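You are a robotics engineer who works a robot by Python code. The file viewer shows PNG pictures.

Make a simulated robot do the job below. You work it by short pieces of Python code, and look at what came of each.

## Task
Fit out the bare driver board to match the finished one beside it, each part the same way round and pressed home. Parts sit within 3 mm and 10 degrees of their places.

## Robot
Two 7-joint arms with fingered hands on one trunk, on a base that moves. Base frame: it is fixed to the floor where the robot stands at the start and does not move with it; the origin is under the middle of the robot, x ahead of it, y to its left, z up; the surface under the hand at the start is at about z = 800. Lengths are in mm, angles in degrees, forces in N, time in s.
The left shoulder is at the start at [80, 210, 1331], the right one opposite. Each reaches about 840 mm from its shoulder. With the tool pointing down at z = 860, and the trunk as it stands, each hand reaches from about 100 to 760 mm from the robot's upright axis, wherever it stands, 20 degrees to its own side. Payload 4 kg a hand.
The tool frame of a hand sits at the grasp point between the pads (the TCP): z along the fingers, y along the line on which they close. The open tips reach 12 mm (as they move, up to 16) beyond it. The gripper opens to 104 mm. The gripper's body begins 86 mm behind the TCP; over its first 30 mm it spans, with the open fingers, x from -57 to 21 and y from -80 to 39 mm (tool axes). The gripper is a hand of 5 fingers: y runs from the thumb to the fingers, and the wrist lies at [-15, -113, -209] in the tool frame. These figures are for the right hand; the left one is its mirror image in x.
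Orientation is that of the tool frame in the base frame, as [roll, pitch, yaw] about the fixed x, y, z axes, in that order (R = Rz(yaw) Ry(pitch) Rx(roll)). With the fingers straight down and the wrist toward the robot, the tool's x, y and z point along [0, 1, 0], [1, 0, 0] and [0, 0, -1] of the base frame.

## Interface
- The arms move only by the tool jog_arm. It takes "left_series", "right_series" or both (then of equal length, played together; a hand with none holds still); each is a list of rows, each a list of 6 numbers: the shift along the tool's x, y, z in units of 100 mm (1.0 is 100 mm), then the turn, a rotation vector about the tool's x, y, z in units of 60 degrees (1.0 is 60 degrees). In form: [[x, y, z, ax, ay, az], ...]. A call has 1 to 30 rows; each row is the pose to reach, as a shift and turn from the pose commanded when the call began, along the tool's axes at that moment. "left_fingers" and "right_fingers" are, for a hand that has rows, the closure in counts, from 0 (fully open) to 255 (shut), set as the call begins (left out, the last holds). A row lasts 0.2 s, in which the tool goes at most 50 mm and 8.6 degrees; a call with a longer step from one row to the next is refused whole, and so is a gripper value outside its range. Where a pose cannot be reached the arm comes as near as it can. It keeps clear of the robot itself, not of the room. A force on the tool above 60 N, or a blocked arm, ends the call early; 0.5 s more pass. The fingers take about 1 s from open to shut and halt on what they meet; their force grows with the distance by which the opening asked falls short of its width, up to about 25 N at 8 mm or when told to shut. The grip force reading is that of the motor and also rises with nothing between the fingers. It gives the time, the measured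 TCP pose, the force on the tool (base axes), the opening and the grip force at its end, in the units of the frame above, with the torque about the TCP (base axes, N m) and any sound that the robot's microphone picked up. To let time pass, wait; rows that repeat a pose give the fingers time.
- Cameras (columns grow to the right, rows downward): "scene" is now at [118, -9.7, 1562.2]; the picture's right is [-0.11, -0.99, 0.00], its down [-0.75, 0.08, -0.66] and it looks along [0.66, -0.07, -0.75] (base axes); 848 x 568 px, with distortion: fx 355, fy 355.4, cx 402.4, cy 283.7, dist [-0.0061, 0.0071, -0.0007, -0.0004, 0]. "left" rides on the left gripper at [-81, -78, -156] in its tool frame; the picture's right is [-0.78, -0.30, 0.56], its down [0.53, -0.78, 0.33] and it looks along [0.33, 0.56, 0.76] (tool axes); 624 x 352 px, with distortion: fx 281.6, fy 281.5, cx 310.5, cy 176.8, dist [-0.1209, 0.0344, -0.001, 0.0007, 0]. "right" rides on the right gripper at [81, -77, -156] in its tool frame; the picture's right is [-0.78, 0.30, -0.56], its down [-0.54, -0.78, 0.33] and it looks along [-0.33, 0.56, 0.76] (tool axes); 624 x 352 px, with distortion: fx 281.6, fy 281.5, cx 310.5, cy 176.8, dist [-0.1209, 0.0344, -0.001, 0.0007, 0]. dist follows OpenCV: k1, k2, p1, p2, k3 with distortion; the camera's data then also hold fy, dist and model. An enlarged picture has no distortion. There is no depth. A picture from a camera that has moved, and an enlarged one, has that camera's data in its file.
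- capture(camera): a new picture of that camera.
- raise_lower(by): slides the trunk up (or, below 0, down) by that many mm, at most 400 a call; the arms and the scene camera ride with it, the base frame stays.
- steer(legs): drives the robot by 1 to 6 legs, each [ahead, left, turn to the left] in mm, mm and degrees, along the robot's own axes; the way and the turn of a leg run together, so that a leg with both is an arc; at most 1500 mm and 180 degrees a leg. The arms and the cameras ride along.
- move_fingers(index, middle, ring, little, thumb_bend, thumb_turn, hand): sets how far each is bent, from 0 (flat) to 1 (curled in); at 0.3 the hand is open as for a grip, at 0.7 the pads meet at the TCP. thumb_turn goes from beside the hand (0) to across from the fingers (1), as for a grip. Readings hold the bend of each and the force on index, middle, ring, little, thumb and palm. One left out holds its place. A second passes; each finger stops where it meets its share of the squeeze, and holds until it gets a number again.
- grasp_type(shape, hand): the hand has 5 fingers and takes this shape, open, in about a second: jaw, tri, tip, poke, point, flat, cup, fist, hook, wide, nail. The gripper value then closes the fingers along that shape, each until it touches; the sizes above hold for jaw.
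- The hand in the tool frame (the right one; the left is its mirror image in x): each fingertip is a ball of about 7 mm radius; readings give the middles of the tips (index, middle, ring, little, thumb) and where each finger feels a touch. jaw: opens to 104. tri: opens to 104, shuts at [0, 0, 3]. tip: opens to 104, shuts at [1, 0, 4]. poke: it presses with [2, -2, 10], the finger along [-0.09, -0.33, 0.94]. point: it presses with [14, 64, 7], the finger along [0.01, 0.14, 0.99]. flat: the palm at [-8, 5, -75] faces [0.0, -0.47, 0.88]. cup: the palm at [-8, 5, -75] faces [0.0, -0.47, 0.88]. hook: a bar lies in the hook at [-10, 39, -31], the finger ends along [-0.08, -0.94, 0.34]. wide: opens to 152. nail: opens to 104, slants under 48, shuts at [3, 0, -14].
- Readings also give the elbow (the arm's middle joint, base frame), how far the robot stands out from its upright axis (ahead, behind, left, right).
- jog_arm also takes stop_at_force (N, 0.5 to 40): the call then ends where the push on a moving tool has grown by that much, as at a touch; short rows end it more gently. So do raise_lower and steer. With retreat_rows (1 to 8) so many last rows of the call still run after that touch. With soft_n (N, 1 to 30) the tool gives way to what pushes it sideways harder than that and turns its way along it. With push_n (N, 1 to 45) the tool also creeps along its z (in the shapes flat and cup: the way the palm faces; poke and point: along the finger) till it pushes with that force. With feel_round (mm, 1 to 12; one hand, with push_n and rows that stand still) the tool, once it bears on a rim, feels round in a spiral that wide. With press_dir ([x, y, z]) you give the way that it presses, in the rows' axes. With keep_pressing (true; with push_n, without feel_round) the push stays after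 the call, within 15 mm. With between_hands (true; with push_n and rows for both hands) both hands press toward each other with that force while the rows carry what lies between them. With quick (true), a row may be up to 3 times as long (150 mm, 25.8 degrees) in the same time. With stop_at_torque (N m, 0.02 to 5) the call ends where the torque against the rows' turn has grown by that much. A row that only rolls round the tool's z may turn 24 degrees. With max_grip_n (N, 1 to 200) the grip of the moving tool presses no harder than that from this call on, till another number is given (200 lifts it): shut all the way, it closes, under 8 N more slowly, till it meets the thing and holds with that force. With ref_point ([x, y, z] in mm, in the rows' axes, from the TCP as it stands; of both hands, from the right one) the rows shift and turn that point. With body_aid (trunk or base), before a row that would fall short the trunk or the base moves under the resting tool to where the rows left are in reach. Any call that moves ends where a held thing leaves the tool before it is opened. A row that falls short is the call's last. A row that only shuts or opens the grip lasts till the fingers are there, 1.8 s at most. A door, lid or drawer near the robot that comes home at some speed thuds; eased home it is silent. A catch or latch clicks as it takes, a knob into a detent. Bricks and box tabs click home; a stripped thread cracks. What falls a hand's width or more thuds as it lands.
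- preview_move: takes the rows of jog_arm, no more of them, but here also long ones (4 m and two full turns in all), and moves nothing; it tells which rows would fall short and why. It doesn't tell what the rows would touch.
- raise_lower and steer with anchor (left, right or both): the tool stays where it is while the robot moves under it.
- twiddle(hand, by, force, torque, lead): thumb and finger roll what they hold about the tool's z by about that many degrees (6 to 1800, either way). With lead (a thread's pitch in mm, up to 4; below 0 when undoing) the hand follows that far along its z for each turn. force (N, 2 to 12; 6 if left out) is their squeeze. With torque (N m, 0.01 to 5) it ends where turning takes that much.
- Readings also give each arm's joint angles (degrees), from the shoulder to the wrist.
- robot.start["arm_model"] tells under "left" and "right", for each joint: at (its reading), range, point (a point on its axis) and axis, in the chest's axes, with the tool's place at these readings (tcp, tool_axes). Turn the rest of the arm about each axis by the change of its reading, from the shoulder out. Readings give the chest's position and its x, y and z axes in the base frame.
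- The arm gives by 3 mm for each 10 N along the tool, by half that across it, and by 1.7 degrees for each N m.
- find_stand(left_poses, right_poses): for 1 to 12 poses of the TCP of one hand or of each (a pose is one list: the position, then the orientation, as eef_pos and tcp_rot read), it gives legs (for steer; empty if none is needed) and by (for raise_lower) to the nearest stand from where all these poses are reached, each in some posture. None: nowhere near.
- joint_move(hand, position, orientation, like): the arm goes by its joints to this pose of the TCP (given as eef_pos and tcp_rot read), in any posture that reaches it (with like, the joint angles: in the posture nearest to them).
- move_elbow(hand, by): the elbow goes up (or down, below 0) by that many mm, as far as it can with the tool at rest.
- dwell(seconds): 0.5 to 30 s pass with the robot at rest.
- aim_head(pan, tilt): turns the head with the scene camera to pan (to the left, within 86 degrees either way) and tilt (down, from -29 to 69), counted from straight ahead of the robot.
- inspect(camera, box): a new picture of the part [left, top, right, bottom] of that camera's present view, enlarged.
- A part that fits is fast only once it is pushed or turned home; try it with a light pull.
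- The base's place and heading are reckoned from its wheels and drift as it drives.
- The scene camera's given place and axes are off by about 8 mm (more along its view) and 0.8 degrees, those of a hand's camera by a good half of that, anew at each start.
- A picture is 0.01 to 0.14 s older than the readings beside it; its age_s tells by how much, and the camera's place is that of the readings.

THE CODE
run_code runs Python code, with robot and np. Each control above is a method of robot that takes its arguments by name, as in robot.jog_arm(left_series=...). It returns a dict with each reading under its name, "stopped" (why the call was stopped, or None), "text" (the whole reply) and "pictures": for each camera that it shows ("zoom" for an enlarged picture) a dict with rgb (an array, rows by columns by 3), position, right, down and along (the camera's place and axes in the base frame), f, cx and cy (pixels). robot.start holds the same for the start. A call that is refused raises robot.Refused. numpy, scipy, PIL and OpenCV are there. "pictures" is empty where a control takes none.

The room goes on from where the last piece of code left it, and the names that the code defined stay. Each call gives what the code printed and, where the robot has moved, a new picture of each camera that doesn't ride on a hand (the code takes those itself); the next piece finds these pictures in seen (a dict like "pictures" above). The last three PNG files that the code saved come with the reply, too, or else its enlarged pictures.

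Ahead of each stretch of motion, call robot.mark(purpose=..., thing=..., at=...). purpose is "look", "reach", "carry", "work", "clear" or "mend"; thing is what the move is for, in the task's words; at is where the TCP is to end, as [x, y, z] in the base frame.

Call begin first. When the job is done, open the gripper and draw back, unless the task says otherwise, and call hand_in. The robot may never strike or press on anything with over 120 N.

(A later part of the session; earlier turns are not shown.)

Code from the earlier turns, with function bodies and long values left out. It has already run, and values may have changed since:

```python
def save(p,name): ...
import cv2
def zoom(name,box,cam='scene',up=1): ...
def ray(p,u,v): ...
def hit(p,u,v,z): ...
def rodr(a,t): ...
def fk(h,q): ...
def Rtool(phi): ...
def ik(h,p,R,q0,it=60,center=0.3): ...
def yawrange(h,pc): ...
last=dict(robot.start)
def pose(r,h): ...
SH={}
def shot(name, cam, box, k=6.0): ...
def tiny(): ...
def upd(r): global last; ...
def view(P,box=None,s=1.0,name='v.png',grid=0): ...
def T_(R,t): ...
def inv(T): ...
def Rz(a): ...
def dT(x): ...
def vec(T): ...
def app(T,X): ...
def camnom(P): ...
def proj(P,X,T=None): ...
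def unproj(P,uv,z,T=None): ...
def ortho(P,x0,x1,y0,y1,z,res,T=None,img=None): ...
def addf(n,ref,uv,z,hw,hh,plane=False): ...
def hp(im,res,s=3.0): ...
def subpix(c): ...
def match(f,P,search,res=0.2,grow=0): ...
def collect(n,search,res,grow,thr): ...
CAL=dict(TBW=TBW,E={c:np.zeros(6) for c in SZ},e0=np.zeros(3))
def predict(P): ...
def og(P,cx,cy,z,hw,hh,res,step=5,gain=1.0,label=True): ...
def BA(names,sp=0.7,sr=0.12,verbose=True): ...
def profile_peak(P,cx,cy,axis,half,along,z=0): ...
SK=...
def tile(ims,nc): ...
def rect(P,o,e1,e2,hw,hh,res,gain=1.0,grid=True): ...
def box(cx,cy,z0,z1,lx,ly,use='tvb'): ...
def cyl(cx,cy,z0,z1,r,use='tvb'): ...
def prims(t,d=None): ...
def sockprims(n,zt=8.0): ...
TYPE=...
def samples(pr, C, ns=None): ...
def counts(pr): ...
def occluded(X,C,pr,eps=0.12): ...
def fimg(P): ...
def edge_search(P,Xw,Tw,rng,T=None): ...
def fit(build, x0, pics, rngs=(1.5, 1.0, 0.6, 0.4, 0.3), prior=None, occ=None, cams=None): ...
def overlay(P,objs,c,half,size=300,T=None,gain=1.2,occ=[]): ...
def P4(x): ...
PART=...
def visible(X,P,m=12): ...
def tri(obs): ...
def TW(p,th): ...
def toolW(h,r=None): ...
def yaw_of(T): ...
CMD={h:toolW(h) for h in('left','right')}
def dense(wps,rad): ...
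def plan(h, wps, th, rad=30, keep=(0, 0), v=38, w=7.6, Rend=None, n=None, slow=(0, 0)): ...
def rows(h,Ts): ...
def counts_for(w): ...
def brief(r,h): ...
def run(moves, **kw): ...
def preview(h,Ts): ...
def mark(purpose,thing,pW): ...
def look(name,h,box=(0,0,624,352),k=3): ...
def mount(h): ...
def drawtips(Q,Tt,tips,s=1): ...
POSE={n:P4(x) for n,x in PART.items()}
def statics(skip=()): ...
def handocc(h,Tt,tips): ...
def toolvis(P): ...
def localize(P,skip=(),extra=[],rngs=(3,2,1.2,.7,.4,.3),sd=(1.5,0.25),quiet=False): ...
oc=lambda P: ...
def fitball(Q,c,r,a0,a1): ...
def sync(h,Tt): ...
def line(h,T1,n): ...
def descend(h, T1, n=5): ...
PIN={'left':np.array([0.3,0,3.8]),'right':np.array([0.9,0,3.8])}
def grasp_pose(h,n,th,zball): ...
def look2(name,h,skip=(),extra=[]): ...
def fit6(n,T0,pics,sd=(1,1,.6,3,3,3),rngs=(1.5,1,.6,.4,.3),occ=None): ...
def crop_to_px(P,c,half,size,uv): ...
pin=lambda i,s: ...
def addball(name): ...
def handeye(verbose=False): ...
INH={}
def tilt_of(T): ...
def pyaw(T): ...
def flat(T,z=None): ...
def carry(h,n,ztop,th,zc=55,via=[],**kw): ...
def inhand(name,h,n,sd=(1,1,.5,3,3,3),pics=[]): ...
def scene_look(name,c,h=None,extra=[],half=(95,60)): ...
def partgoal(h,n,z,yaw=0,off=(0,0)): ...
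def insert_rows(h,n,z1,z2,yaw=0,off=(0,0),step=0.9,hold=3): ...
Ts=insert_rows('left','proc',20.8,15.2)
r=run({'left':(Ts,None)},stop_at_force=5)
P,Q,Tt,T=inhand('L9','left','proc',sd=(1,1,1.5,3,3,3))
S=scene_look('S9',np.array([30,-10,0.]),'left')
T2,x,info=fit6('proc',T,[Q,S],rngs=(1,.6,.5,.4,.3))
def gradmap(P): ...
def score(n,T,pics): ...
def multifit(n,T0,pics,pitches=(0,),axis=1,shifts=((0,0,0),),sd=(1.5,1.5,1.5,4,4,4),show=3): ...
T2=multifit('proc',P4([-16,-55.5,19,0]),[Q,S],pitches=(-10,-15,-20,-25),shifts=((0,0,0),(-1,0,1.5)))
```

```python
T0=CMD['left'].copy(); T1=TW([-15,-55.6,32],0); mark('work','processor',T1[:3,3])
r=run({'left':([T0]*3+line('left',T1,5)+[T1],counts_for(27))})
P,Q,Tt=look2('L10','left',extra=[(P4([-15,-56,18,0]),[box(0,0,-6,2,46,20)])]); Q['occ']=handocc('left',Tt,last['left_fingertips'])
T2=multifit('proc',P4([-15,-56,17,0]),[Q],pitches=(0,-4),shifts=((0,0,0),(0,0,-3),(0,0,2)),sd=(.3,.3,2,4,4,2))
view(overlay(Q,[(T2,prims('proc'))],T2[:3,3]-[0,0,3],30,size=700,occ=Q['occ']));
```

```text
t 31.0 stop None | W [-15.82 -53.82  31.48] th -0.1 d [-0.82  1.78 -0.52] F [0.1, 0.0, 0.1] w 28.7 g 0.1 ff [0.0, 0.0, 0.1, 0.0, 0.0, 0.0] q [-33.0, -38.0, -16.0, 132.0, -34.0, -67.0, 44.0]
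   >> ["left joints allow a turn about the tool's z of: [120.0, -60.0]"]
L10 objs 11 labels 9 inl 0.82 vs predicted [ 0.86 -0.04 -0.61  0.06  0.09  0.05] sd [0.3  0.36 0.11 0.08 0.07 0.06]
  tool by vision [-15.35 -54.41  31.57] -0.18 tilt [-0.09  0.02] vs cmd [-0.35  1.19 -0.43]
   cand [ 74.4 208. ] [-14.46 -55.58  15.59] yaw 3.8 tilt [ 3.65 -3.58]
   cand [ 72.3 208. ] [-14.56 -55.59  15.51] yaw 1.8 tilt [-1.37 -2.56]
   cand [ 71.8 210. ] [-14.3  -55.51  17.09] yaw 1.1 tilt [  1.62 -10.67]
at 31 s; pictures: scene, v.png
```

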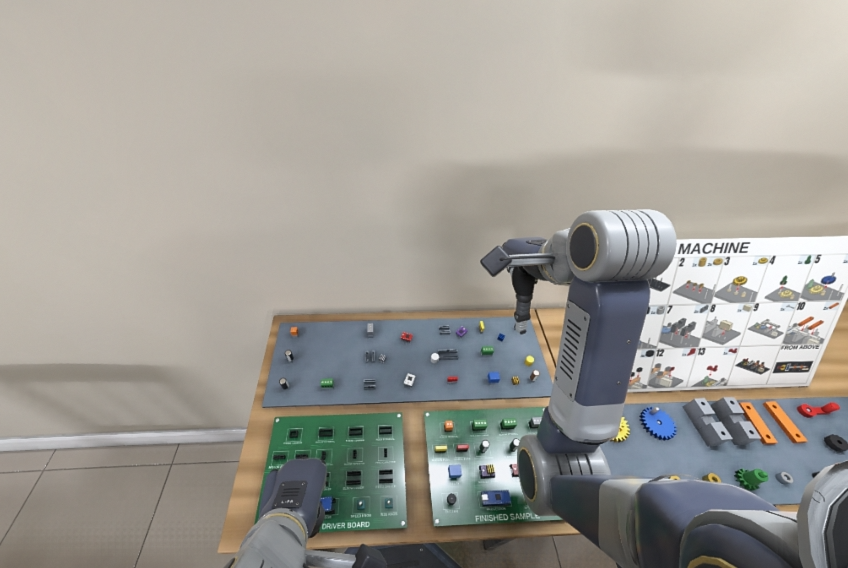

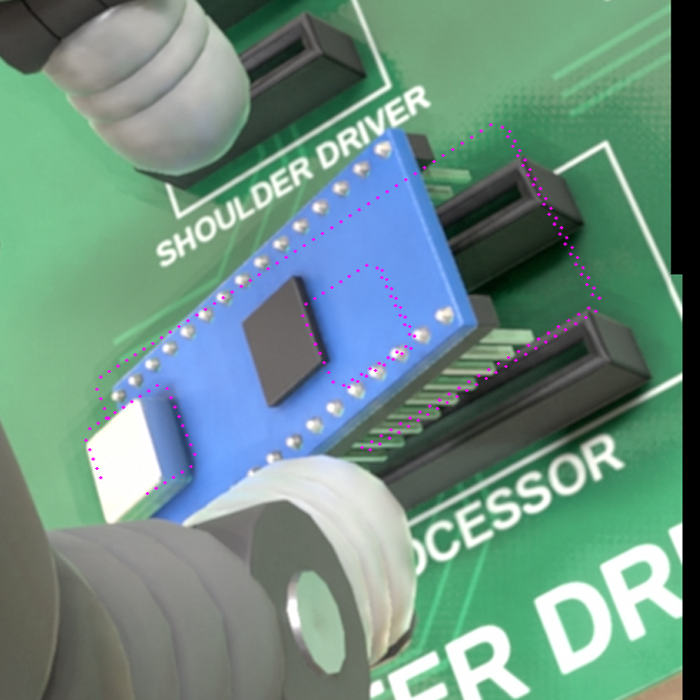

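```python
S=scene_look('S10',np.array([30,-10,0.]),'left'); S['occ']=[(P4([-15,-56,20,0]),[box(-12,0,10,13,36,30)])]
T2=multifit('proc',P4([-17,-56,20,0]),[Q,S],pitches=(-12,-16,-20),shifts=((0,0,0),(-1,0,1.5)))
print(app(T2,[[18.5,7.5,-10.7],[18.5,-7.5,-10.7],[-18.5,7.5,-10.7],[-18.5,-7.5,-10.7]]),app(T2,[[-22,0,-4.1],[22,0,0]]))
view(tile([overlay(S,[(T2,prims('proc'))],T2[:3,3]+[10,0,0],25,size=500),overlay(Q,[(T2,prims('proc'))],T2[:3,3]-[0,0,5],30,size=600,occ=Q['occ'])],2));
```

```text
S10 objs 15 labels 13 inl 0.83 vs predicted [ 0.52 -0.09  0.29 -0.04 -0.01  0.05] sd [0.75 0.92 0.43 0.08 0.06 0.04]
   cand [228.1 270. ] [-18.21 -55.86  19.93] yaw -0.1 tilt [-20.37   1.07]
   cand [228. 270.] [-18.22 -55.86  19.93] yaw -0.1 tilt [-20.36   1.06]
   cand [228. 270.] [-18.21 -55.86  19.93] yaw -0.1 tilt [-20.37   1.08]
[[  2.95 -48.6   16.38]
 [  2.81 -63.6   16.63]
 [-31.64 -48.52   3.23]
 [-31.77 -63.52   3.47]] [[-37.32 -55.89   8.27]
 [  2.35 -55.91  27.75]]
at 31 s; pictures: v.png
```

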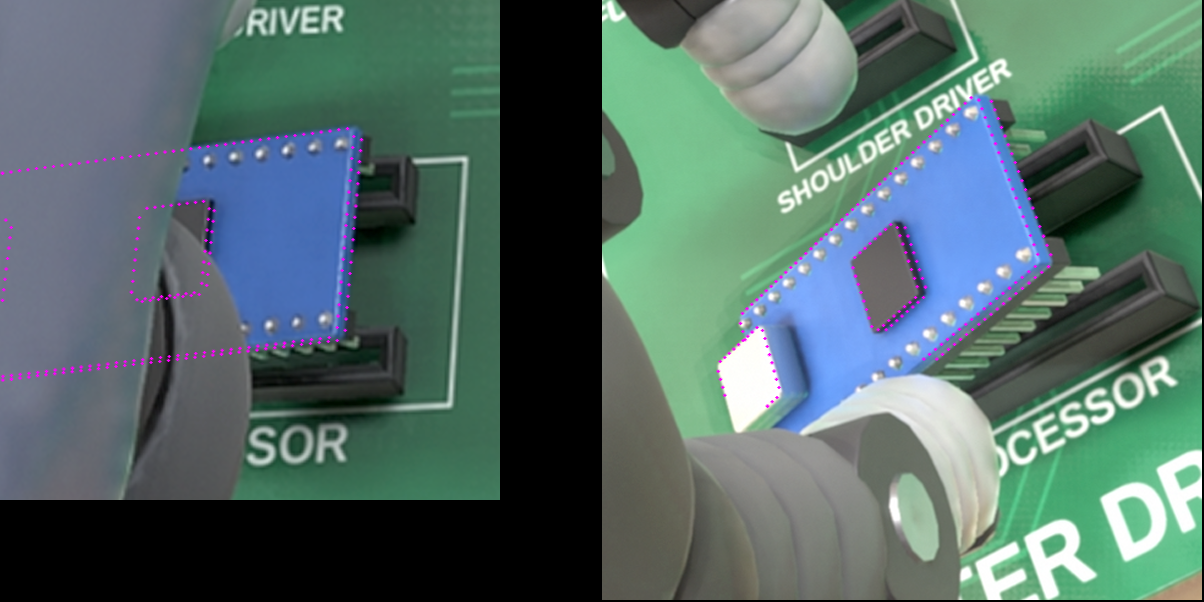

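```python
sync('left',Tt); A=TW([-7,-55.7,43],0); mark('mend','processor',np.array([-4.5,-55.7,23]))
r=run({'left':(line('left',A,3),None)})
Ts=[A]*2+[TW([-7+2.5*a,-55.7,43-20*a],0) for a in np.linspace(0,1,15)[1:]]; Ts+=[Ts[-1]]*3
r=run({'left':(Ts,255)},stop_at_force=12); print(r['left_fingertips'],r.get('left_touch'),r.get('left_mean force'))
P,Q,Tt=look2('L11','left',extra=[(P4([-15,-56,16,0]),[box(0,0,-6,2,46,20)])]); Q['occ']=handocc('left',Tt,last['left_fingertips'])
S=scene_look('S11',np.array([30,-10,0.]),'left'); S['occ']=[(P4([-15,-56,20,0]),[box(-12,0,10,13,36,30)])]
T2=multifit('proc',P4([-15,-56,15,0]),[Q,S],pitches=(0,-5),shifts=((0,0,0),(0,0,-2),(0,0,2)),sd=(1,1,2,4,4,2))
view(tile([overlay(S,[(T2,prims('proc'))],T2[:3,3]+[10,0,0],25,size=500),overlay(Q,[(T2,prims('proc'))],T2[:3,3]-[0,0,3],30,size=600,occ=Q['occ'])],2));
```

```text
t 32.0 stop None | W [ -6.84 -54.46  43.58] th -0.1 d [0.16 1.24 0.58] F [0.2, 0.6, 0.3] w 28.7 g 0.1 ff [0.0, 0.0, 0.0, 0.0, 0.1, 0.1] q [-33.0, -36.0, -19.0, 134.0, -36.0, -71.0, 44.0]
   >> ["left joints allow a turn about the tool's z of: [120.0, -70.0]"]
t 37.1 stop stopped in row 18 (left hand): the force on the tool changed by as much as was asked; the commanded pose now lies on the row's line, as far along as the tool got | W [ -2.92 -54.53  26.98] th -0.1 d [1.58 1.17 3.98] F [-1.5, -0.8, 1.1] w 0.2 g 9.9 ff [0.0, 0.0, 0.0, 0.0, 0.1, 0.0] q [-32.0, -36.0, -19.0, 130.0, -37.0, -68.0, 45.0]
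   >> ["left joints allow a turn about the tool's z of: [130.0, -80.0]", "stopped in row 18 (left hand): the force on the tool changed by as much as was asked; the commanded pose now lies on the row's line, as far along as the tool got"]
[[-4.1, 1.4, 3.7], [8.6, -3.7, -54.5], [24.4, -7.8, -62.1], [36.2, -7.0, -67.7], [3.1, -5.1, 3.5]] None [-1.53, 0.77, 11.27]
L11 objs 9 labels 11 inl 0.87 vs predicted [0.33 0.24 0.76 0.12 0.   0.  ] sd [0.27 0.21 0.09 0.05 0.07 0.03]
  tool by vision [ -2.39 -55.05  27.55] -0.14 tilt [-0.18  0.03] vs cmd [2.11 0.65 4.55]
S11 objs 15 labels 13 inl 0.84 vs predicted [ 0.54 -0.1   0.42 -0.04 -0.01  0.06] sd [0.76 0.92 0.44 0.09 0.06 0.04]
   cand [ 96.2 194. ] [-13.74 -57.14  15.52] yaw 0.9 tilt [ 5.99 -4.95]
   cand [ 91.8 196. ] [-13.88 -57.27  14.3 ] yaw 1.0 tilt [ 2.8  -4.83]
   cand [ 91. 195.] [-13.86 -57.25  14.43] yaw 1.1 tilt [ 3.13 -4.76]
at 38 s; pictures: scene, v.png
```

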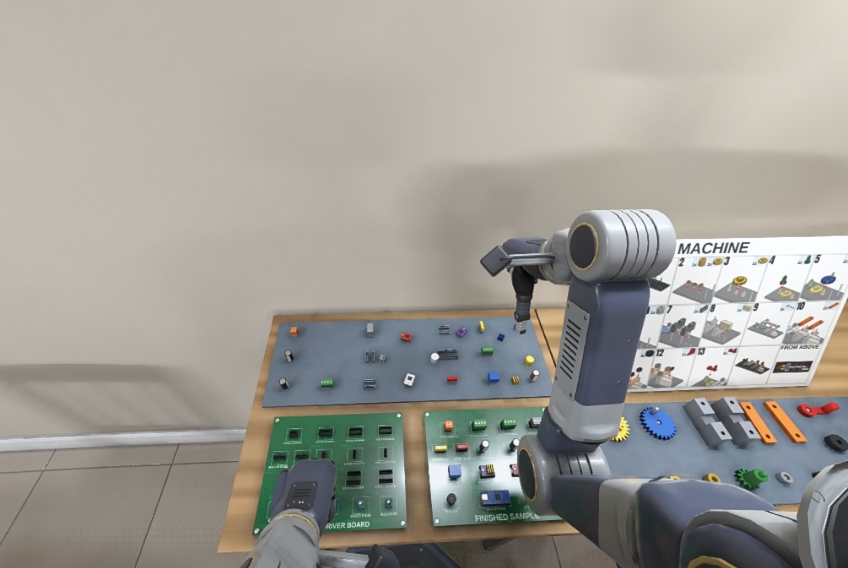

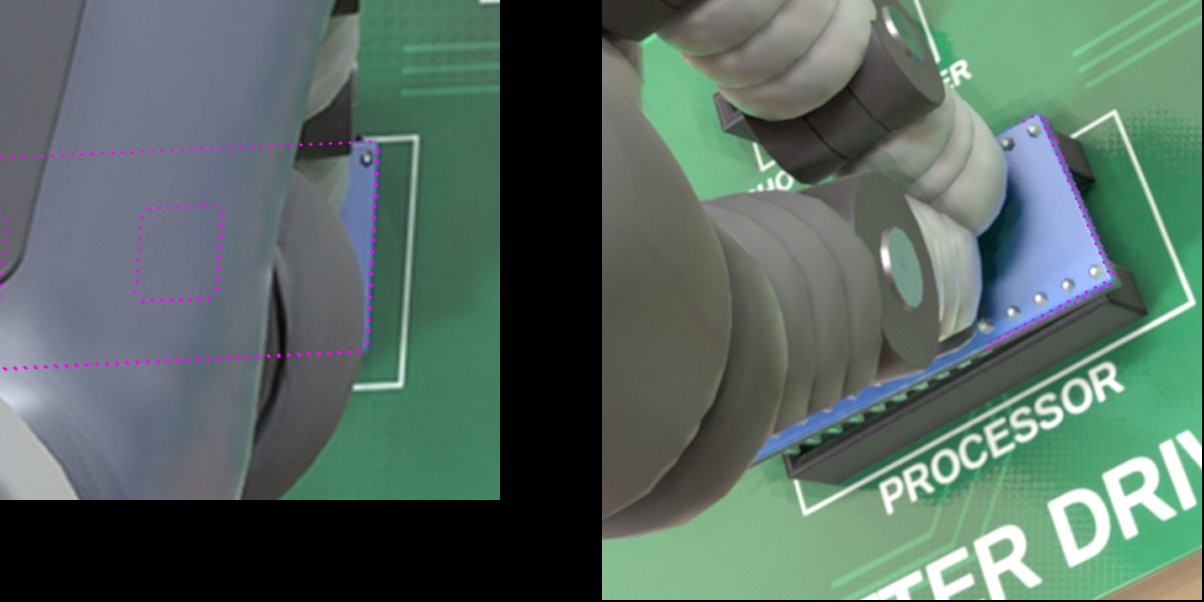

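```python
sync('left',Tt); p0=Tt[:3,3]; mark('work','processor',np.array([-15,-56,24.5]))
Ts=plan('left',[[p0[0],p0[1],33],[-15.3,-55,33],[-15.3,-55,29]],0,rad=3,v=8)
r=run({'left':(Ts,None)})
r=run({'left':([CMD['left']]*8,None)},push_n=18); print(r['left_fingertips'],r.get('left_touch'),r.get('left_mean force'))
P,Q,Tt=look2('L12','left',extra=[(P4([-15,-56,14,0]),[box(0,0,-6,2,46,20)])]); Q['occ']=handocc('left',Tt,last['left_fingertips'])
S=scene_look('S12',np.array([30,-10,0.]),'left'); S['occ']=[(P4([-15,-56,20,0]),[box(-12,0,10,13,36,30)])]
T2=multifit('proc',P4([-15,-56,14,0]),[Q,S],pitches=(0,),shifts=((0,0,0),(0,0,-1),(0,0,1.5)),sd=(1,1,2,4,4,2))
view(tile([overlay(S,[(T2,prims('proc'))],T2[:3,3]+[10,0,0],25,size=400),overlay(Q,[(T2,prims('proc'))],T2[:3,3]-[0,0,3],30,size=600,occ=Q['occ'])],2));
```

```text
t 39.0 stop None | W [-17.5  -54.16  30.18] th -0.1 d [-2.2   0.84  1.18] F [-0.6, -0.3, 0.4] w 0.2 g 8.8 ff [0.1, 0.1, 0.0, 0.0, 0.0, 0.0] q [-33.0, -39.0, -15.0, 132.0, -34.0, -66.0, 44.0]
   >> ["left joints allow a turn about the tool's z of: [130.0, -60.0]"]
t 41.1 stop None | W [-14.45 -52.3   24.58] th -0.2 d [ 0.85  2.7  -4.42] F [-1.9, -2.4, 14.0] w 0.2 g 7.3 ff [0.0, 0.0, 0.0, 0.0, 21.2, 0.1] q [-32.0, -39.0, -15.0, 131.0, -34.0, -64.0, 44.0]
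   >> ["left joints allow a turn about the tool's z of: [130.0, -80.0]", 'heard: snap']
[[-3.8, -1.4, 3.6], [9.0, -3.5, -57.1], [25.0, -5.0, -63.8], [36.9, -5.8, -68.6], [6.2, -0.4, 2.2]] [None, None, None, None, [3.1, -3.7, 6.5]] [-2.75, -0.68, 13.86]
L12 objs 10 labels 11 inl 0.85 vs predicted [-0.27 -0.56 -1.02  0.11 -0.03 -0.01] sd [0.26 0.21 0.08 0.05 0.06 0.03]
  tool by vision [-14.03 -53.31  24.79] -0.14 tilt [0.53 0.52] vs cmd [ 1.27  1.69 -4.21]
S12 objs 15 labels 13 inl 0.84 vs predicted [ 0.16  0.08  0.29 -0.03 -0.    0.05] sd [0.75 0.91 0.43 0.08 0.06 0.04]
   cand [166.1 248. ] [-15.17 -56.34  14.26] yaw -0.4 tilt [-3.08 -0.63]
   cand [166. 248.] [-15.17 -56.34  14.27] yaw -0.4 tilt [-3.05 -0.62]
   cand [165.8 248. ] [-15.17 -56.33  14.26] yaw -0.4 tilt [-3.11 -0.62]
at 41 s; pictures: scene, v.png
```

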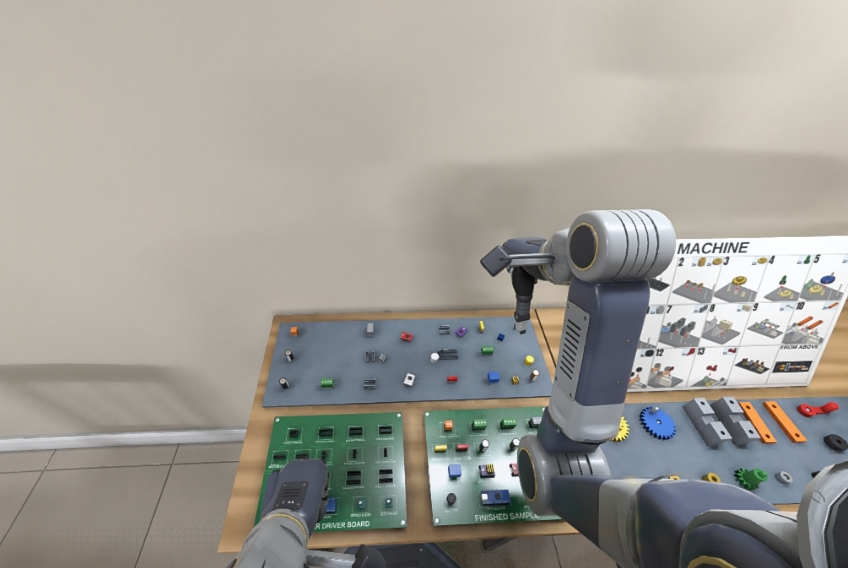

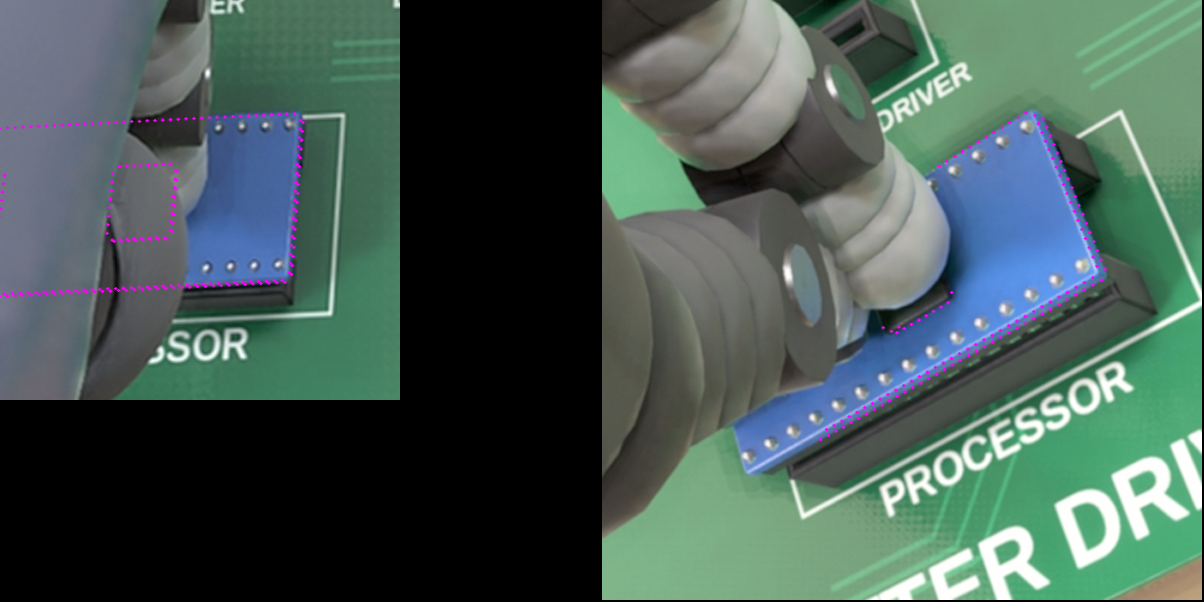

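```python
sync('left',Tt); A=TW([-9,-55.5,35],0); mark('work','processor',A[:3,3])
r=run({'left':(plan('left',[[-14,-54,35],A[:3,3]],0,rad=3,v=8)+[A],counts_for(4))}); print(r['left_fingertips'])
P,Q,Tt=look2('L13','left',extra=[(P4([-15,-56,14,0]),[box(0,0,-6,2,46,20)])]); Q['occ']=handocc('left',Tt,last['left_fingertips'])
S=scene_look('S13',np.array([30,-10,0.]),'left'); S['occ']=[(P4([-15,-56,20,0]),[box(-8,0,10,13,36,30)])]
T2=multifit('proc',P4([-15,-56,14,0]),[Q,S],pitches=(0,),shifts=((0,0,0),(0,0,-1)),sd=(1,1,2,4,4,2))
view(tile([overlay(S,[(T2,prims('proc'))],T2[:3,3]+[10,0,0],25,size=400),overlay(Q,[(P4([-15,-56,13.2,0]),prims('proc'))],T2[:3,3]-[0,0,3],30,size=600,occ=Q['occ'])],2));
```

```text
t 42.6 stop None | W [-11.67 -56.68  28.58] th 0.3 d [-2.67 -1.18 -6.42] F [-0.2, -0.2, 0.2] w 2.3 g 0.1 ff [0.0, 0.0, 0.0, 0.0, 0.0, 0.0] q [-32.0, -38.0, -17.0, 131.0, -36.0, -67.0, 45.0]
   >> ["left joints allow a turn about the tool's z of: [130.0, -80.0]"]
[[-1.3, 9.1, 4.7], [8.6, -3.1, -47.0], [24.5, -8.0, -56.2], [36.1, -8.1, -62.6], [0.3, -10.0, 2.9]]
L13 objs 10 labels 11 inl 0.85 vs predicted [ 0.23  0.14 -0.81  0.08  0.06  0.03] sd [0.26 0.21 0.08 0.05 0.06 0.03]
  tool by vision [-11.92 -56.45  28.37] 0.21 tilt [-0.44 -0.15] vs cmd [-2.92 -0.95 -6.63]
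S13 objs 14 labels 13 inl 0.84 vs predicted [ 0.55 -0.09  0.34 -0.05 -0.01  0.05] sd [0.76 0.92 0.43 0.08 0.06 0.04]
   cand [139.9 198. ] [-15.17 -56.26  14.2 ] yaw -0.4 tilt [-2.42 -0.49]
   cand [139.8 198. ] [-15.17 -56.26  14.22] yaw -0.4 tilt [-2.4  -0.51]
at 43 s; pictures: scene, v.png
```

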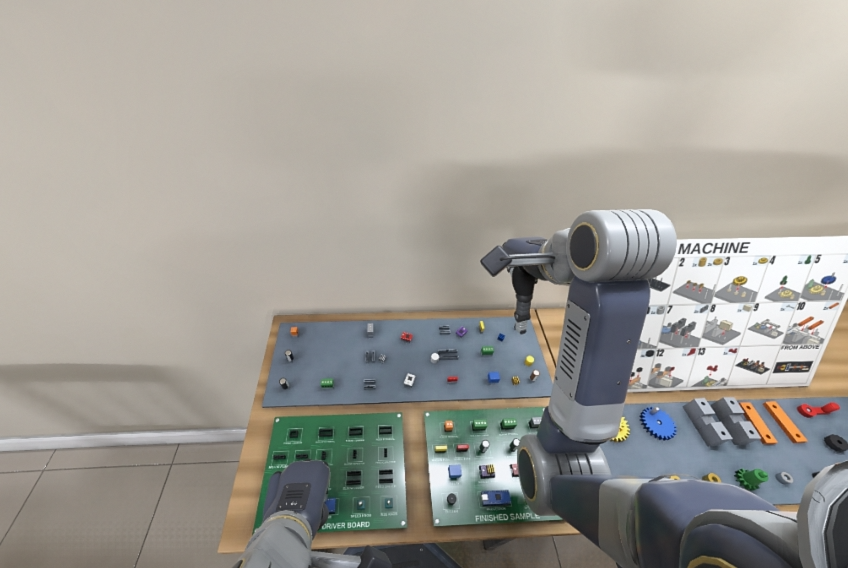

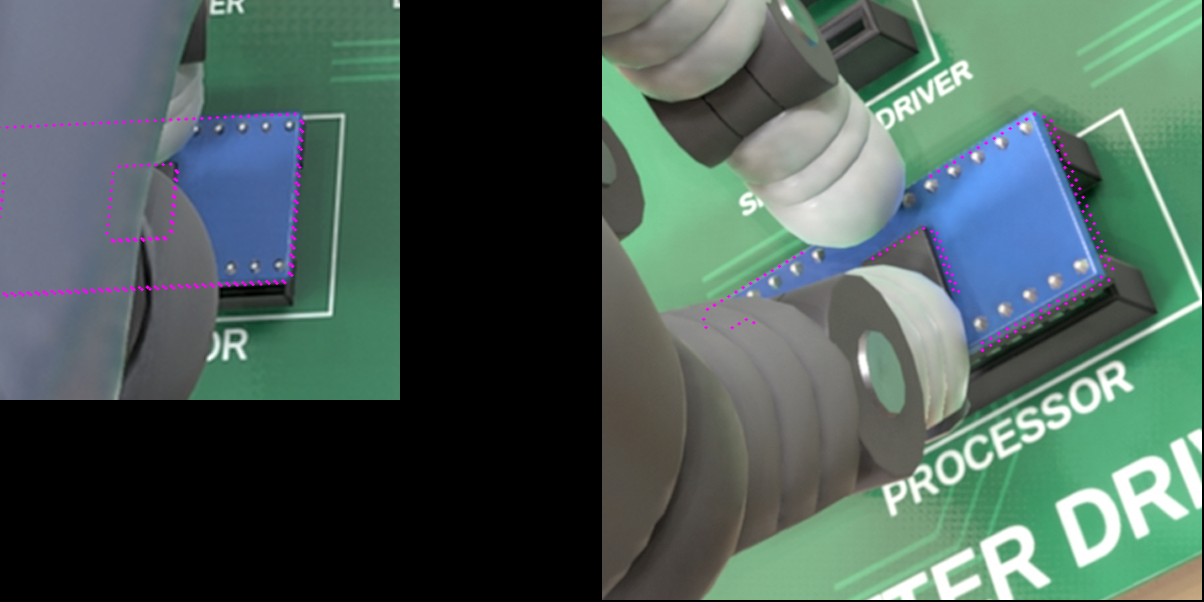

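```python
sync('left',Tt); A=TW([-5,-55.6,27.6],0); mark('work','processor',A[:3,3])
r=run({'left':(line('left',A,3),255)},max_grip_n=2)
r=run({'left':([A]*8,None)},push_n=18); print(r['left_fingertips'],r.get('left_touch'),r.get('left_mean force'))
P,Q,Tt=look2('L14','left',extra=[(P4([-15,-56,14,0]),[box(0,0,-6,2,46,20)])]); Q['occ']=handocc('left',Tt,last['left_fingertips'])
S=scene_look('S14',np.array([30,-10,0.]),'left'); S['occ']=[(P4([-15,-56,20,0]),[box(-5,0,10,13,40,30)])]
T2=multifit('proc',P4([-15,-56,13.5,0]),[Q,S],pitches=(0,),shifts=((0,0,0),(0,0,1)),sd=(.5,.5,2,2,4,2))
view(overlay(Q,[(P4([-15,-56,13.2,0]),prims('proc'))],T2[:3,3]-[0,0,3],30,size=600,occ=Q['occ']));
```

```text
t 43.7 stop None | W [ -5.14 -55.52  27.18] th -0.3 d [-0.14  0.08 -0.42] F [-0.3, -0.5, 0.4] w 0.0 g 2.0 ff [0.1, 0.0, 0.1, 0.0, 0.1, 0.0] q [-32.0, -37.0, -18.0, 131.0, -36.0, -68.0, 45.0]
   >> ["left joints allow a turn about the tool's z of: [130.0, -80.0]"]
t 45.4 stop None | W [ -4.46 -54.06  24.58] th -0.1 d [ 0.54  1.54 -3.02] F [-1.8, 1.8, 18.3] w 0.0 g 2.4 ff [0.0, 0.1, 0.0, 0.0, 16.8, 0.0] q [-32.0, -37.0, -18.0, 130.0, -36.0, -66.0, 45.0]
   >> ["left joints allow a turn about the tool's z of: [130.0, -60.0]"]
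[[-2.0, 5.5, 3.6], [8.9, -3.5, -50.7], [24.8, -6.9, -59.1], [36.6, -7.5, -65.5], [0.2, -5.2, 2.7]] [None, None, None, None, [-3.1, -7.8, 10.7]] [-2.28, 0.72, 15.44]
L14 objs 9 labels 11 inl 0.86 vs predicted [ 1.06  0.23 -1.92  0.07  0.02  0.04] sd [0.26 0.2  0.09 0.05 0.06 0.03]
  tool by vision [ -3.42 -55.36  24.79] -0.24 tilt [0.44 0.07] vs cmd [ 1.58  0.24 -2.81]
S14 objs 14 labels 13 inl 0.84 vs predicted [ 0.53 -0.11  0.43 -0.04 -0.    0.05] sd [0.75 0.92 0.43 0.08 0.06 0.04]
   cand [ 90.4 125. ] [-14.35 -56.07  13.16] yaw -0.1 tilt [ 3.27 -0.31]
   cand [ 89.6 125. ] [-14.37 -56.03  12.97] yaw -0.1 tilt [ 2.84 -0.3 ]
at 45 s; pictures: scene, v.png
```

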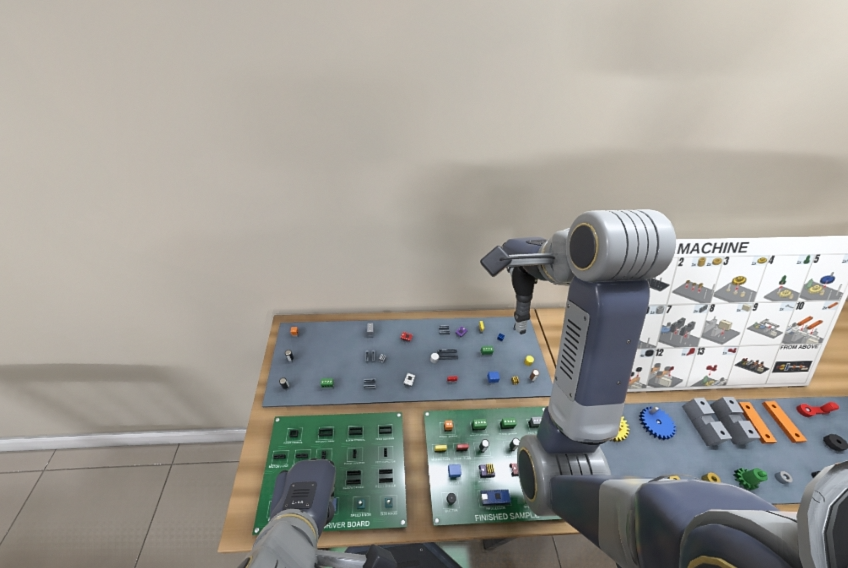

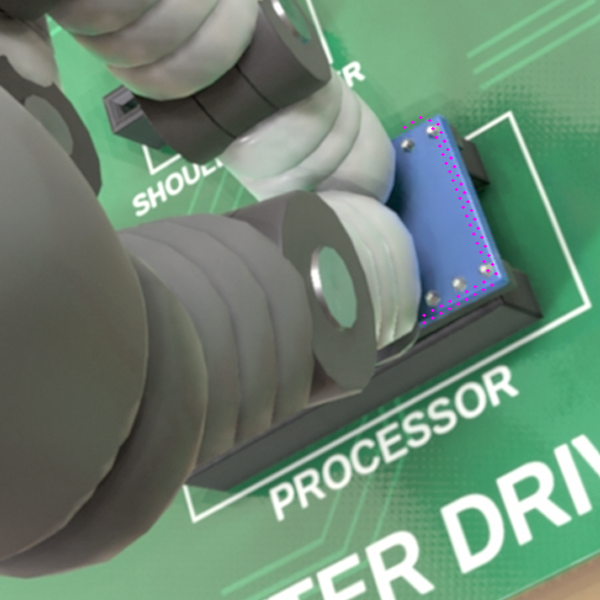

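```python
def after_push(h,F=None):
    F=last.get(h+'_mean force',last[h+'_force'])[2] if F is None else F
    CMD[h][2,3]=toolW(h)[2,3]-0.42*max(F,last[h+'_force'][2])
def reach(h,n,th,ztcp,opening,zc=55,via=[],other={},xy=None,**kw):
    G=grasp_pose(h,n,th,ztcp-3.8); p0=CMD[h][:3,3]; p1=G[:3,3]; mark('reach',NAME[n],p1)
    Ts=plan(h,([[p0[0],p0[1],zc]] if p0[2]<zc-1 else [])+via+[[p1[0],p1[1],max(zc,ztcp+10)],p1],th,rad=22,keep=(18 if p0[2]<zc-1 else 0,8),**kw)
    pv=preview(h,Ts)
    if not pv.startswith('every row'): print(pv); raise RuntimeError('not in reach')
    return run({h:(Ts+[Ts[-1]]*(len(Ts)<30),counts_for(opening)),**other})
NAME=dict(orange='power terminal',greenA='shoulder terminal',greenB='elbow terminal',grey='feed terminal',fuseY='motor fuse',fuseR='logic fuse',capA='shoulder capacitor',capB='elbow capacitor',capC='feed capacitor',relay='relay',purple='shoulder driver',red='elbow driver',white='feed driver',buzz='buzzer',proc='processor',knobY='speed knob',knobW='size knob',hsG='shoulder driver heat sink',hsS='elbow driver heat sink',hsB='feed driver heat sink')
POSE['proc']=P4([-15,-56,13.5,0]); after_push('left')
r=reach('left','white',-22.5,21,11)
P,Q,Tt=look2('L15','left'); Q['occ']=P['occ']; print(last['left_fingertips'],addball('L15'))
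x,info=fit(lambda x:[(P4(x),prims('drv'))],PART['white'],[Q,SH['S0'],SH['S1'],SH['R1']],rngs=(1,.6,.4,.3),occ=lambda P:P['occ'] if P is Q else []); print(x,info)
S=scene_look('S15',np.array([0,-30,0.]),'left'); S['occ']=[]
view(tile([overlay(S,[],np.array([-15,-56,13.]),32,size=500),overlay(Q,[(P4(x),prims('drv'))],x[:3],25,size=500,occ=Q['occ'])],2));
```

```text
t 48.9 stop None | W [131.83 149.01  21.46] th -22.2 d [ 0.09 -0.72  0.46] F [0.0, 0.5, -0.8] w 8.7 g 0.1 ff [0.1, 0.0, 0.0, 0.0, 0.1, 0.0] q [-26.0, 14.0, -17.0, 93.0, -6.0, -72.0, 17.0]
   >> ["left joints allow a turn about the tool's z of: [190.0, -100.0]"]
L15 objs 8 labels 1 inl 0.73 vs predicted [-1.18  0.68 -0.78 -0.04 -0.09  0.06] sd [0.42 0.3  0.12 0.08 0.11 0.06]
  tool by vision [132.13 148.19  21.94] -22.39 tilt [-0.   -0.15] vs cmd [ 0.39 -1.54  0.94]
[[-1.7, 11.5, 3.9], [9.3, -2.5, -47.2], [24.6, -6.7, -55.6], [36.8, -9.0, -60.4], [-0.3, -12.6, 2.6]] (array([-0.84, 11.84,  3.29]), np.float64(6.901283349246689))
[132.11 149.58   5.21  67.39] {'sd': array([0.03, 0.04, 0.09, 0.21]), 'inl': 0.8605457981552397, 'n': 287.7975356434374}
S15 objs 5 labels 7 inl 0.88 vs predicted [ 0.23  0.1   0.34 -0.02 -0.    0.02] sd [1.18 1.05 0.73 0.11 0.09 0.06]
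at 49 s; pictures: scene, v.png
```

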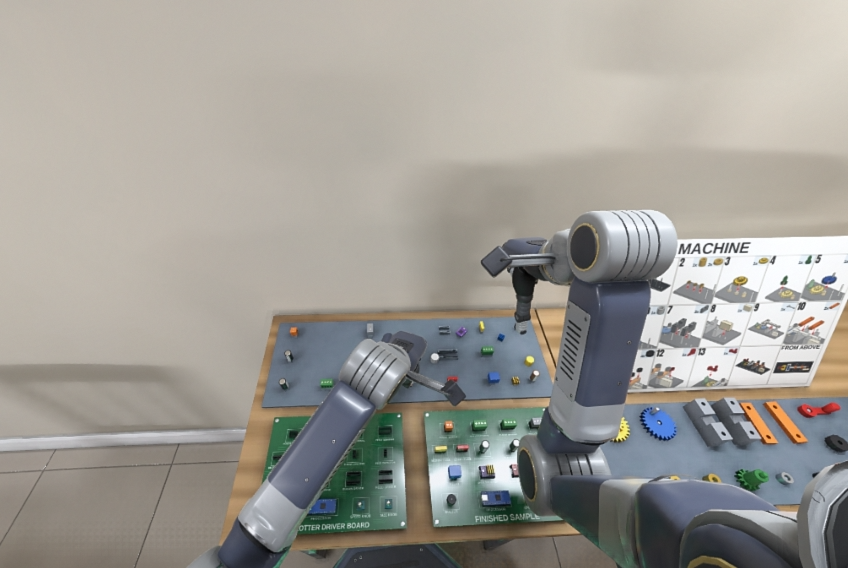

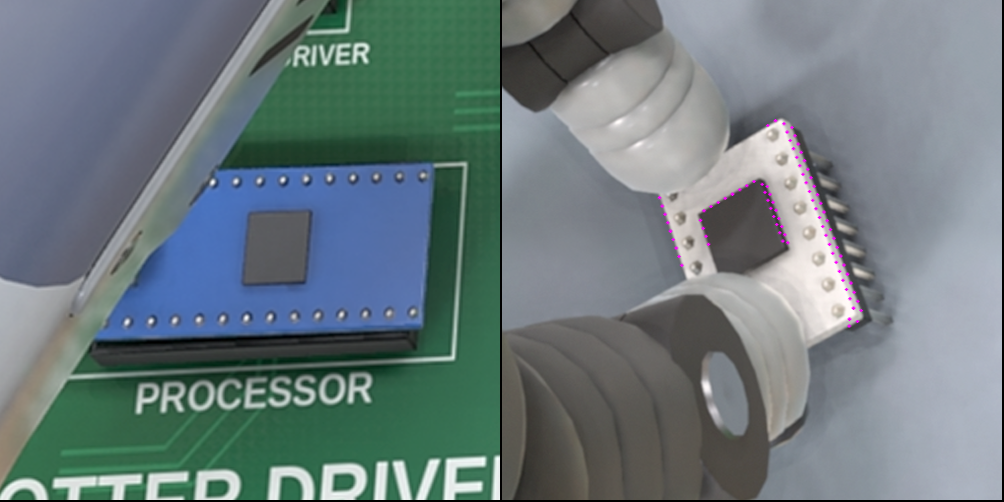

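```python
PART['white']=x; POSE['white']=P4(x); handeye(); Tt=toolvis(P); sync('left',Tt); PIN['left']=np.array([-0.6,-0.5,3.5])
G=grasp_pose('left','white',x[3]-90,x[2]+5.0); mark('reach','feed driver',G[:3,3])
r=run({'left':(descend('left',G,4)+[G],counts_for(14.5))}); print(r['left_fingertips'],r.get('left_touch'))
r=run({'left':([G],255)},max_grip_n=7); print(r['left_fingertips'],r.get('left_touch'),r.get('left_mean force'))
P,Q,Tt=look2('L16','left',skip=['white']); Q['occ']=P['occ']
T,x,info=fit6('white',POSE['white'],[Q],sd=(1.5,1.5,.5,3,3,3),rngs=(2,1.5,1,.6,.4,.3)); print('moved',x,info)
for k in(0,4): print('touch in part',None if not last.get('left_touch') or last['left_touch'][k] is None else app(inv(T)@Tt,last['left_touch'][k]),'tip',app(inv(T)@Tt,last['left_fingertips'][k]))
view(overlay(Q,[(T,prims('drv'))],T[:3,3],25,size=500,occ=Q['occ']));
```

```text
TBW [633.21 109.48 812.17   0.05   0.02 -94.94] L [-0.48 -1.53 -0.56 -0.12 -0.01 -0.41] R [-0.46  1.7   2.38 -0.24 -0.16  0.23]
t 50.1 stop None | W [131.25 152.25  13.68] th -22.7 d [-0.5   1.98 -0.03] F [-0.1, 0.2, 3.7] w 13.7 g 0.0 ff [1.6, 0.0, 0.1, 0.0, 1.6, 0.0] q [-26.0, 14.0, -17.0, 92.0, -6.0, -70.0, 16.0]
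   >> ["left joints allow a turn about the tool's z of: [180.0, -100.0]"]
[[-1.0, 13.7, 4.1], [9.3, -2.5, -47.2], [24.6, -6.7, -55.6], [36.8, -9.0, -60.4], [-0.6, -16.3, 3.4]] [[-0.6, 10.3, 9.3], None, None, None, [-0.6, -10.9, 6.8]]
t 50.8 stop None | W [131.69 151.89  13.88] th -22.7 d [-0.06  1.61  0.17] F [-0.4, 0.7, 4.6] w 11.2 g 6.7 ff [4.1, 0.0, 0.0, 0.0, 4.5, 0.1] q [-26.0, 14.0, -17.0, 92.0, -6.0, -70.0, 16.0]
   >> ["left joints allow a turn about the tool's z of: [180.0, -100.0]"]
[[-0.9, 10.1, 3.1], [8.9, -3.4, -51.3], [25.4, -6.6, -58.7], [36.2, -7.5, -63.9], [-0.1, -11.2, 1.7]] [[-0.8, 10.3, 10.4], None, None, None, [-0.6, -10.2, 7.6]] [-0.02, 0.6, 4.37]
L16 objs 6 labels 1 inl 0.82 vs predicted [-0.1  -0.22  0.87  0.   -0.03  0.05] sd [0.41 0.32 0.14 0.09 0.12 0.06]
  tool by vision [131.51 151.01  14.75] -22.78 tilt [ 0.09 -0.05] vs cmd [-0.24  0.74  1.05]
moved [ 0.48 -1.93 -0.02 -0.18 -3.3   5.47] {'sd': array([0.25, 0.22, 0.47, 1.19, 1.17, 0.56]), 'inl': 0.8981023134207916, 'n': 88.3238894045353}
touch in part [11.    1.15 -1.46] tip [11.22  1.04  5.84]
touch in part [-9.18  3.35  2.52] tip [-9.79  3.92  8.47]
at 51 s; pictures: scene, v.png
```

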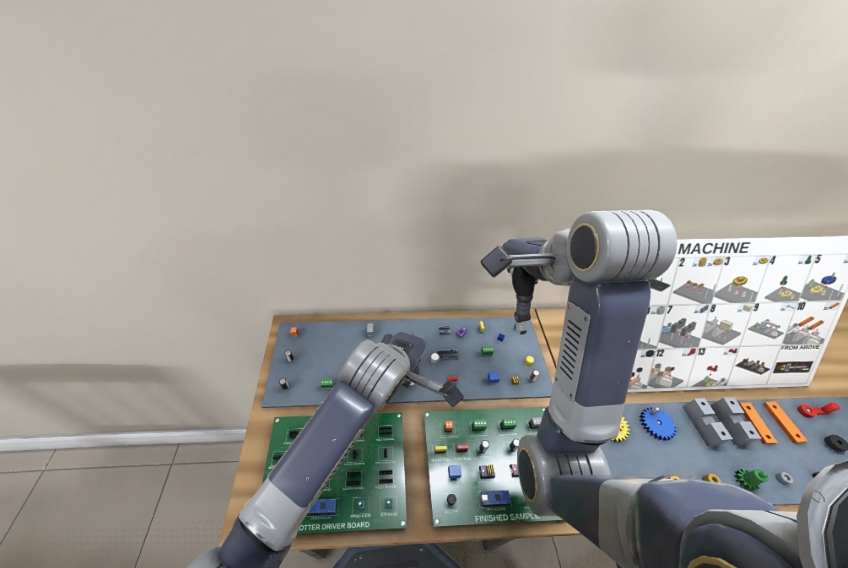

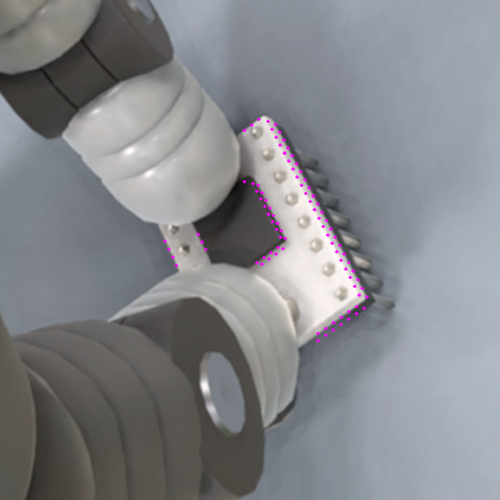

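```python
Rf=shot('R16f','right',(0,120,200,330),3); Rf['T']=predict(Rf); Rr=shot('R16','right',[35,185,139,243],6); Rr['T']=Rf['T']
view(tile([overlay(Rr,[],T[:3,3],30,size=500,gain=1.5),overlay(Q,[],T[:3,3],20,size=700,gain=1.0)],2));
```

```text
at 51 s; pictures: v.png
```

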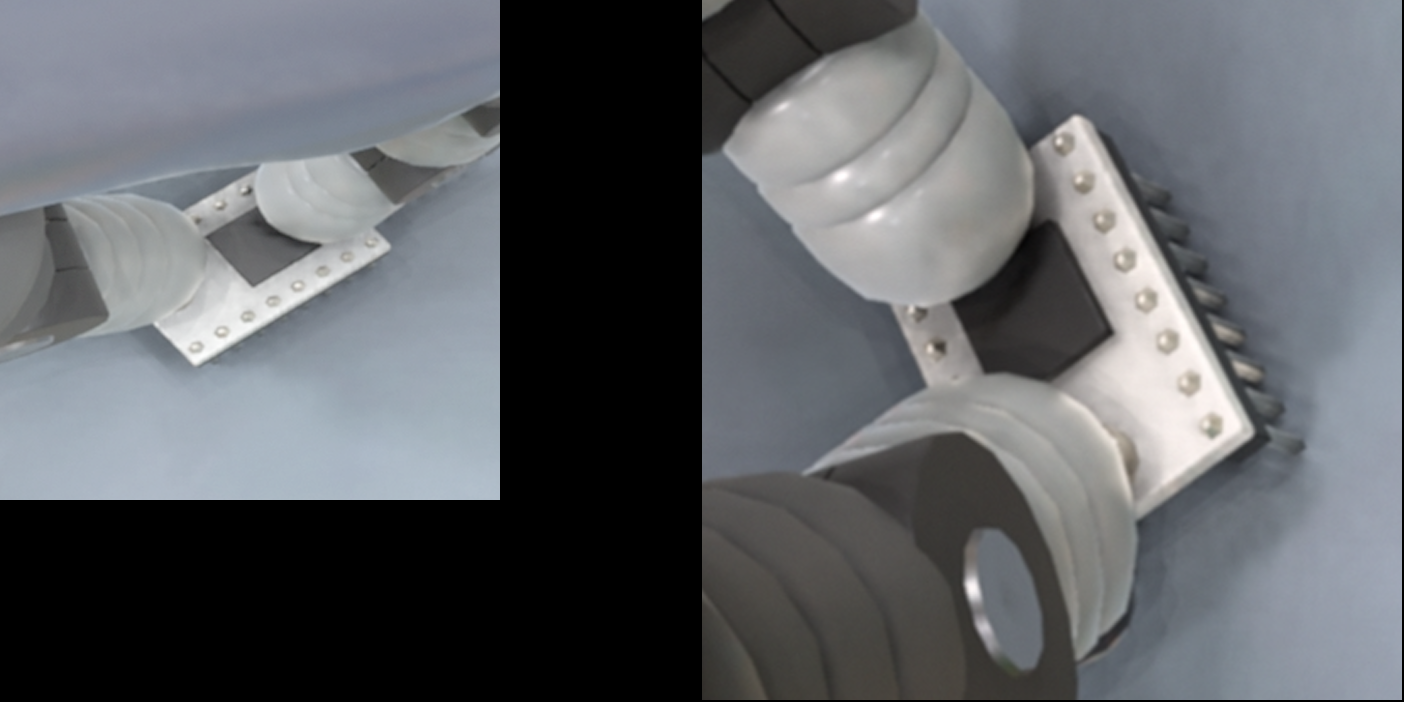

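```python
T1=CMD['left'].copy(); T1[2,3]+=7; mark('carry','feed driver',T1[:3,3]); Tw0=T.copy(); INH['left']=inv(Tt)@T
r=run({'left':(line('left',T1,4)+[T1]*2,None)}); print(r['left_fingertips'],r.get('left_touch'))
P,Q,Tt=look2('L17','left',skip=['white']); Q['occ']=P['occ']
Rf=shot('R17f','right',(0,120,330,330),3); Rf['T']=predict(Rf); localize(Rf,skip=['white','red','proc','grey','hsS']); Rr=shot('R17','right',[35,185,139,243],6); Rr['T']=Rf['T']; Rr['occ']=handocc('left',Tt,last['left_fingertips'])[0:1]; Rr['occ']=[(Tt,Rr['occ'][0][1][:7]+Rr['occ'][0][1][21:28])]
T=multifit('white',Tt@INH['left'],[Q,Rr],pitches=(0,-8,8),shifts=((0,0,0),(0,0,-2)),sd=(2,2,2,6,6,4))
for k in(0,4): print('touch in part',None if not last.get('left_touch') or last['left_touch'][k] is None else app(inv(T)@Tt,last['left_touch'][k]),'tip',app(inv(T)@Tt,last['left_fingertips'][k]))
view(tile([overlay(Rr,[(T,prims('drv'))],T[:3,3],25,size=500,gain=1.3),overlay(Q,[(T,prims('drv'))],T[:3,3],22,size=500,gain=1.0)],2));
```

```text
t 52.2 stop None | W [131.35 151.16  19.08] th -22.7 d [-0.41  0.88 -1.63] F [-0.7, 0.0, -1.0] w 13.5 g 2.8 ff [0.9, 0.0, 0.0, 0.0, 0.7, 0.0] q [-26.0, 15.0, -17.0, 93.0, -5.0, -71.0, 16.0]
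   >> ["left joints allow a turn about the tool's z of: [180.0, -100.0]"]
[[-0.9, 10.1, 3.1], [8.3, -3.6, -54.6], [24.7, -6.1, -63.1], [36.8, -6.6, -68.2], [-0.1, -11.2, 1.7]] [[-1.4, 9.6, 11.3], None, None, None, [2.1, -12.0, 9.6]]
L17 objs 7 labels 1 inl 0.77 vs predicted [0.2  0.74 0.25 0.06 0.01 0.15] sd [0.41 0.29 0.12 0.08 0.11 0.06]
  tool by vision [131.94 150.91  19.94] -22.78 tilt [ 0.01 -0.25] vs cmd [ 0.19  0.63 -0.77]
R17f objs 22 labels 0 inl 0.52 vs predicted [ 0.3  -0.59  0.74 -0.01  0.03 -0.03] sd [0.63 0.68 0.3  0.09 0.1  0.06]
   cand [176.2 205. ] [135.27 148.84   9.55] yaw 74.5 tilt [10.63 -5.01]
   cand [174.7 203. ] [135.27 148.84   9.55] yaw 74.5 tilt [10.65 -5.01]
   cand [174.5 203. ] [135.27 148.84   9.54] yaw 74.5 tilt [10.62 -4.97]
touch in part [10.36  0.85 -1.51] tip [11.24  2.94  6.4 ]
touch in part [-10.54   7.44  -0.3 ] tip [-9.72  6.8   7.87]
at 52 s; pictures: scene, v.png
```

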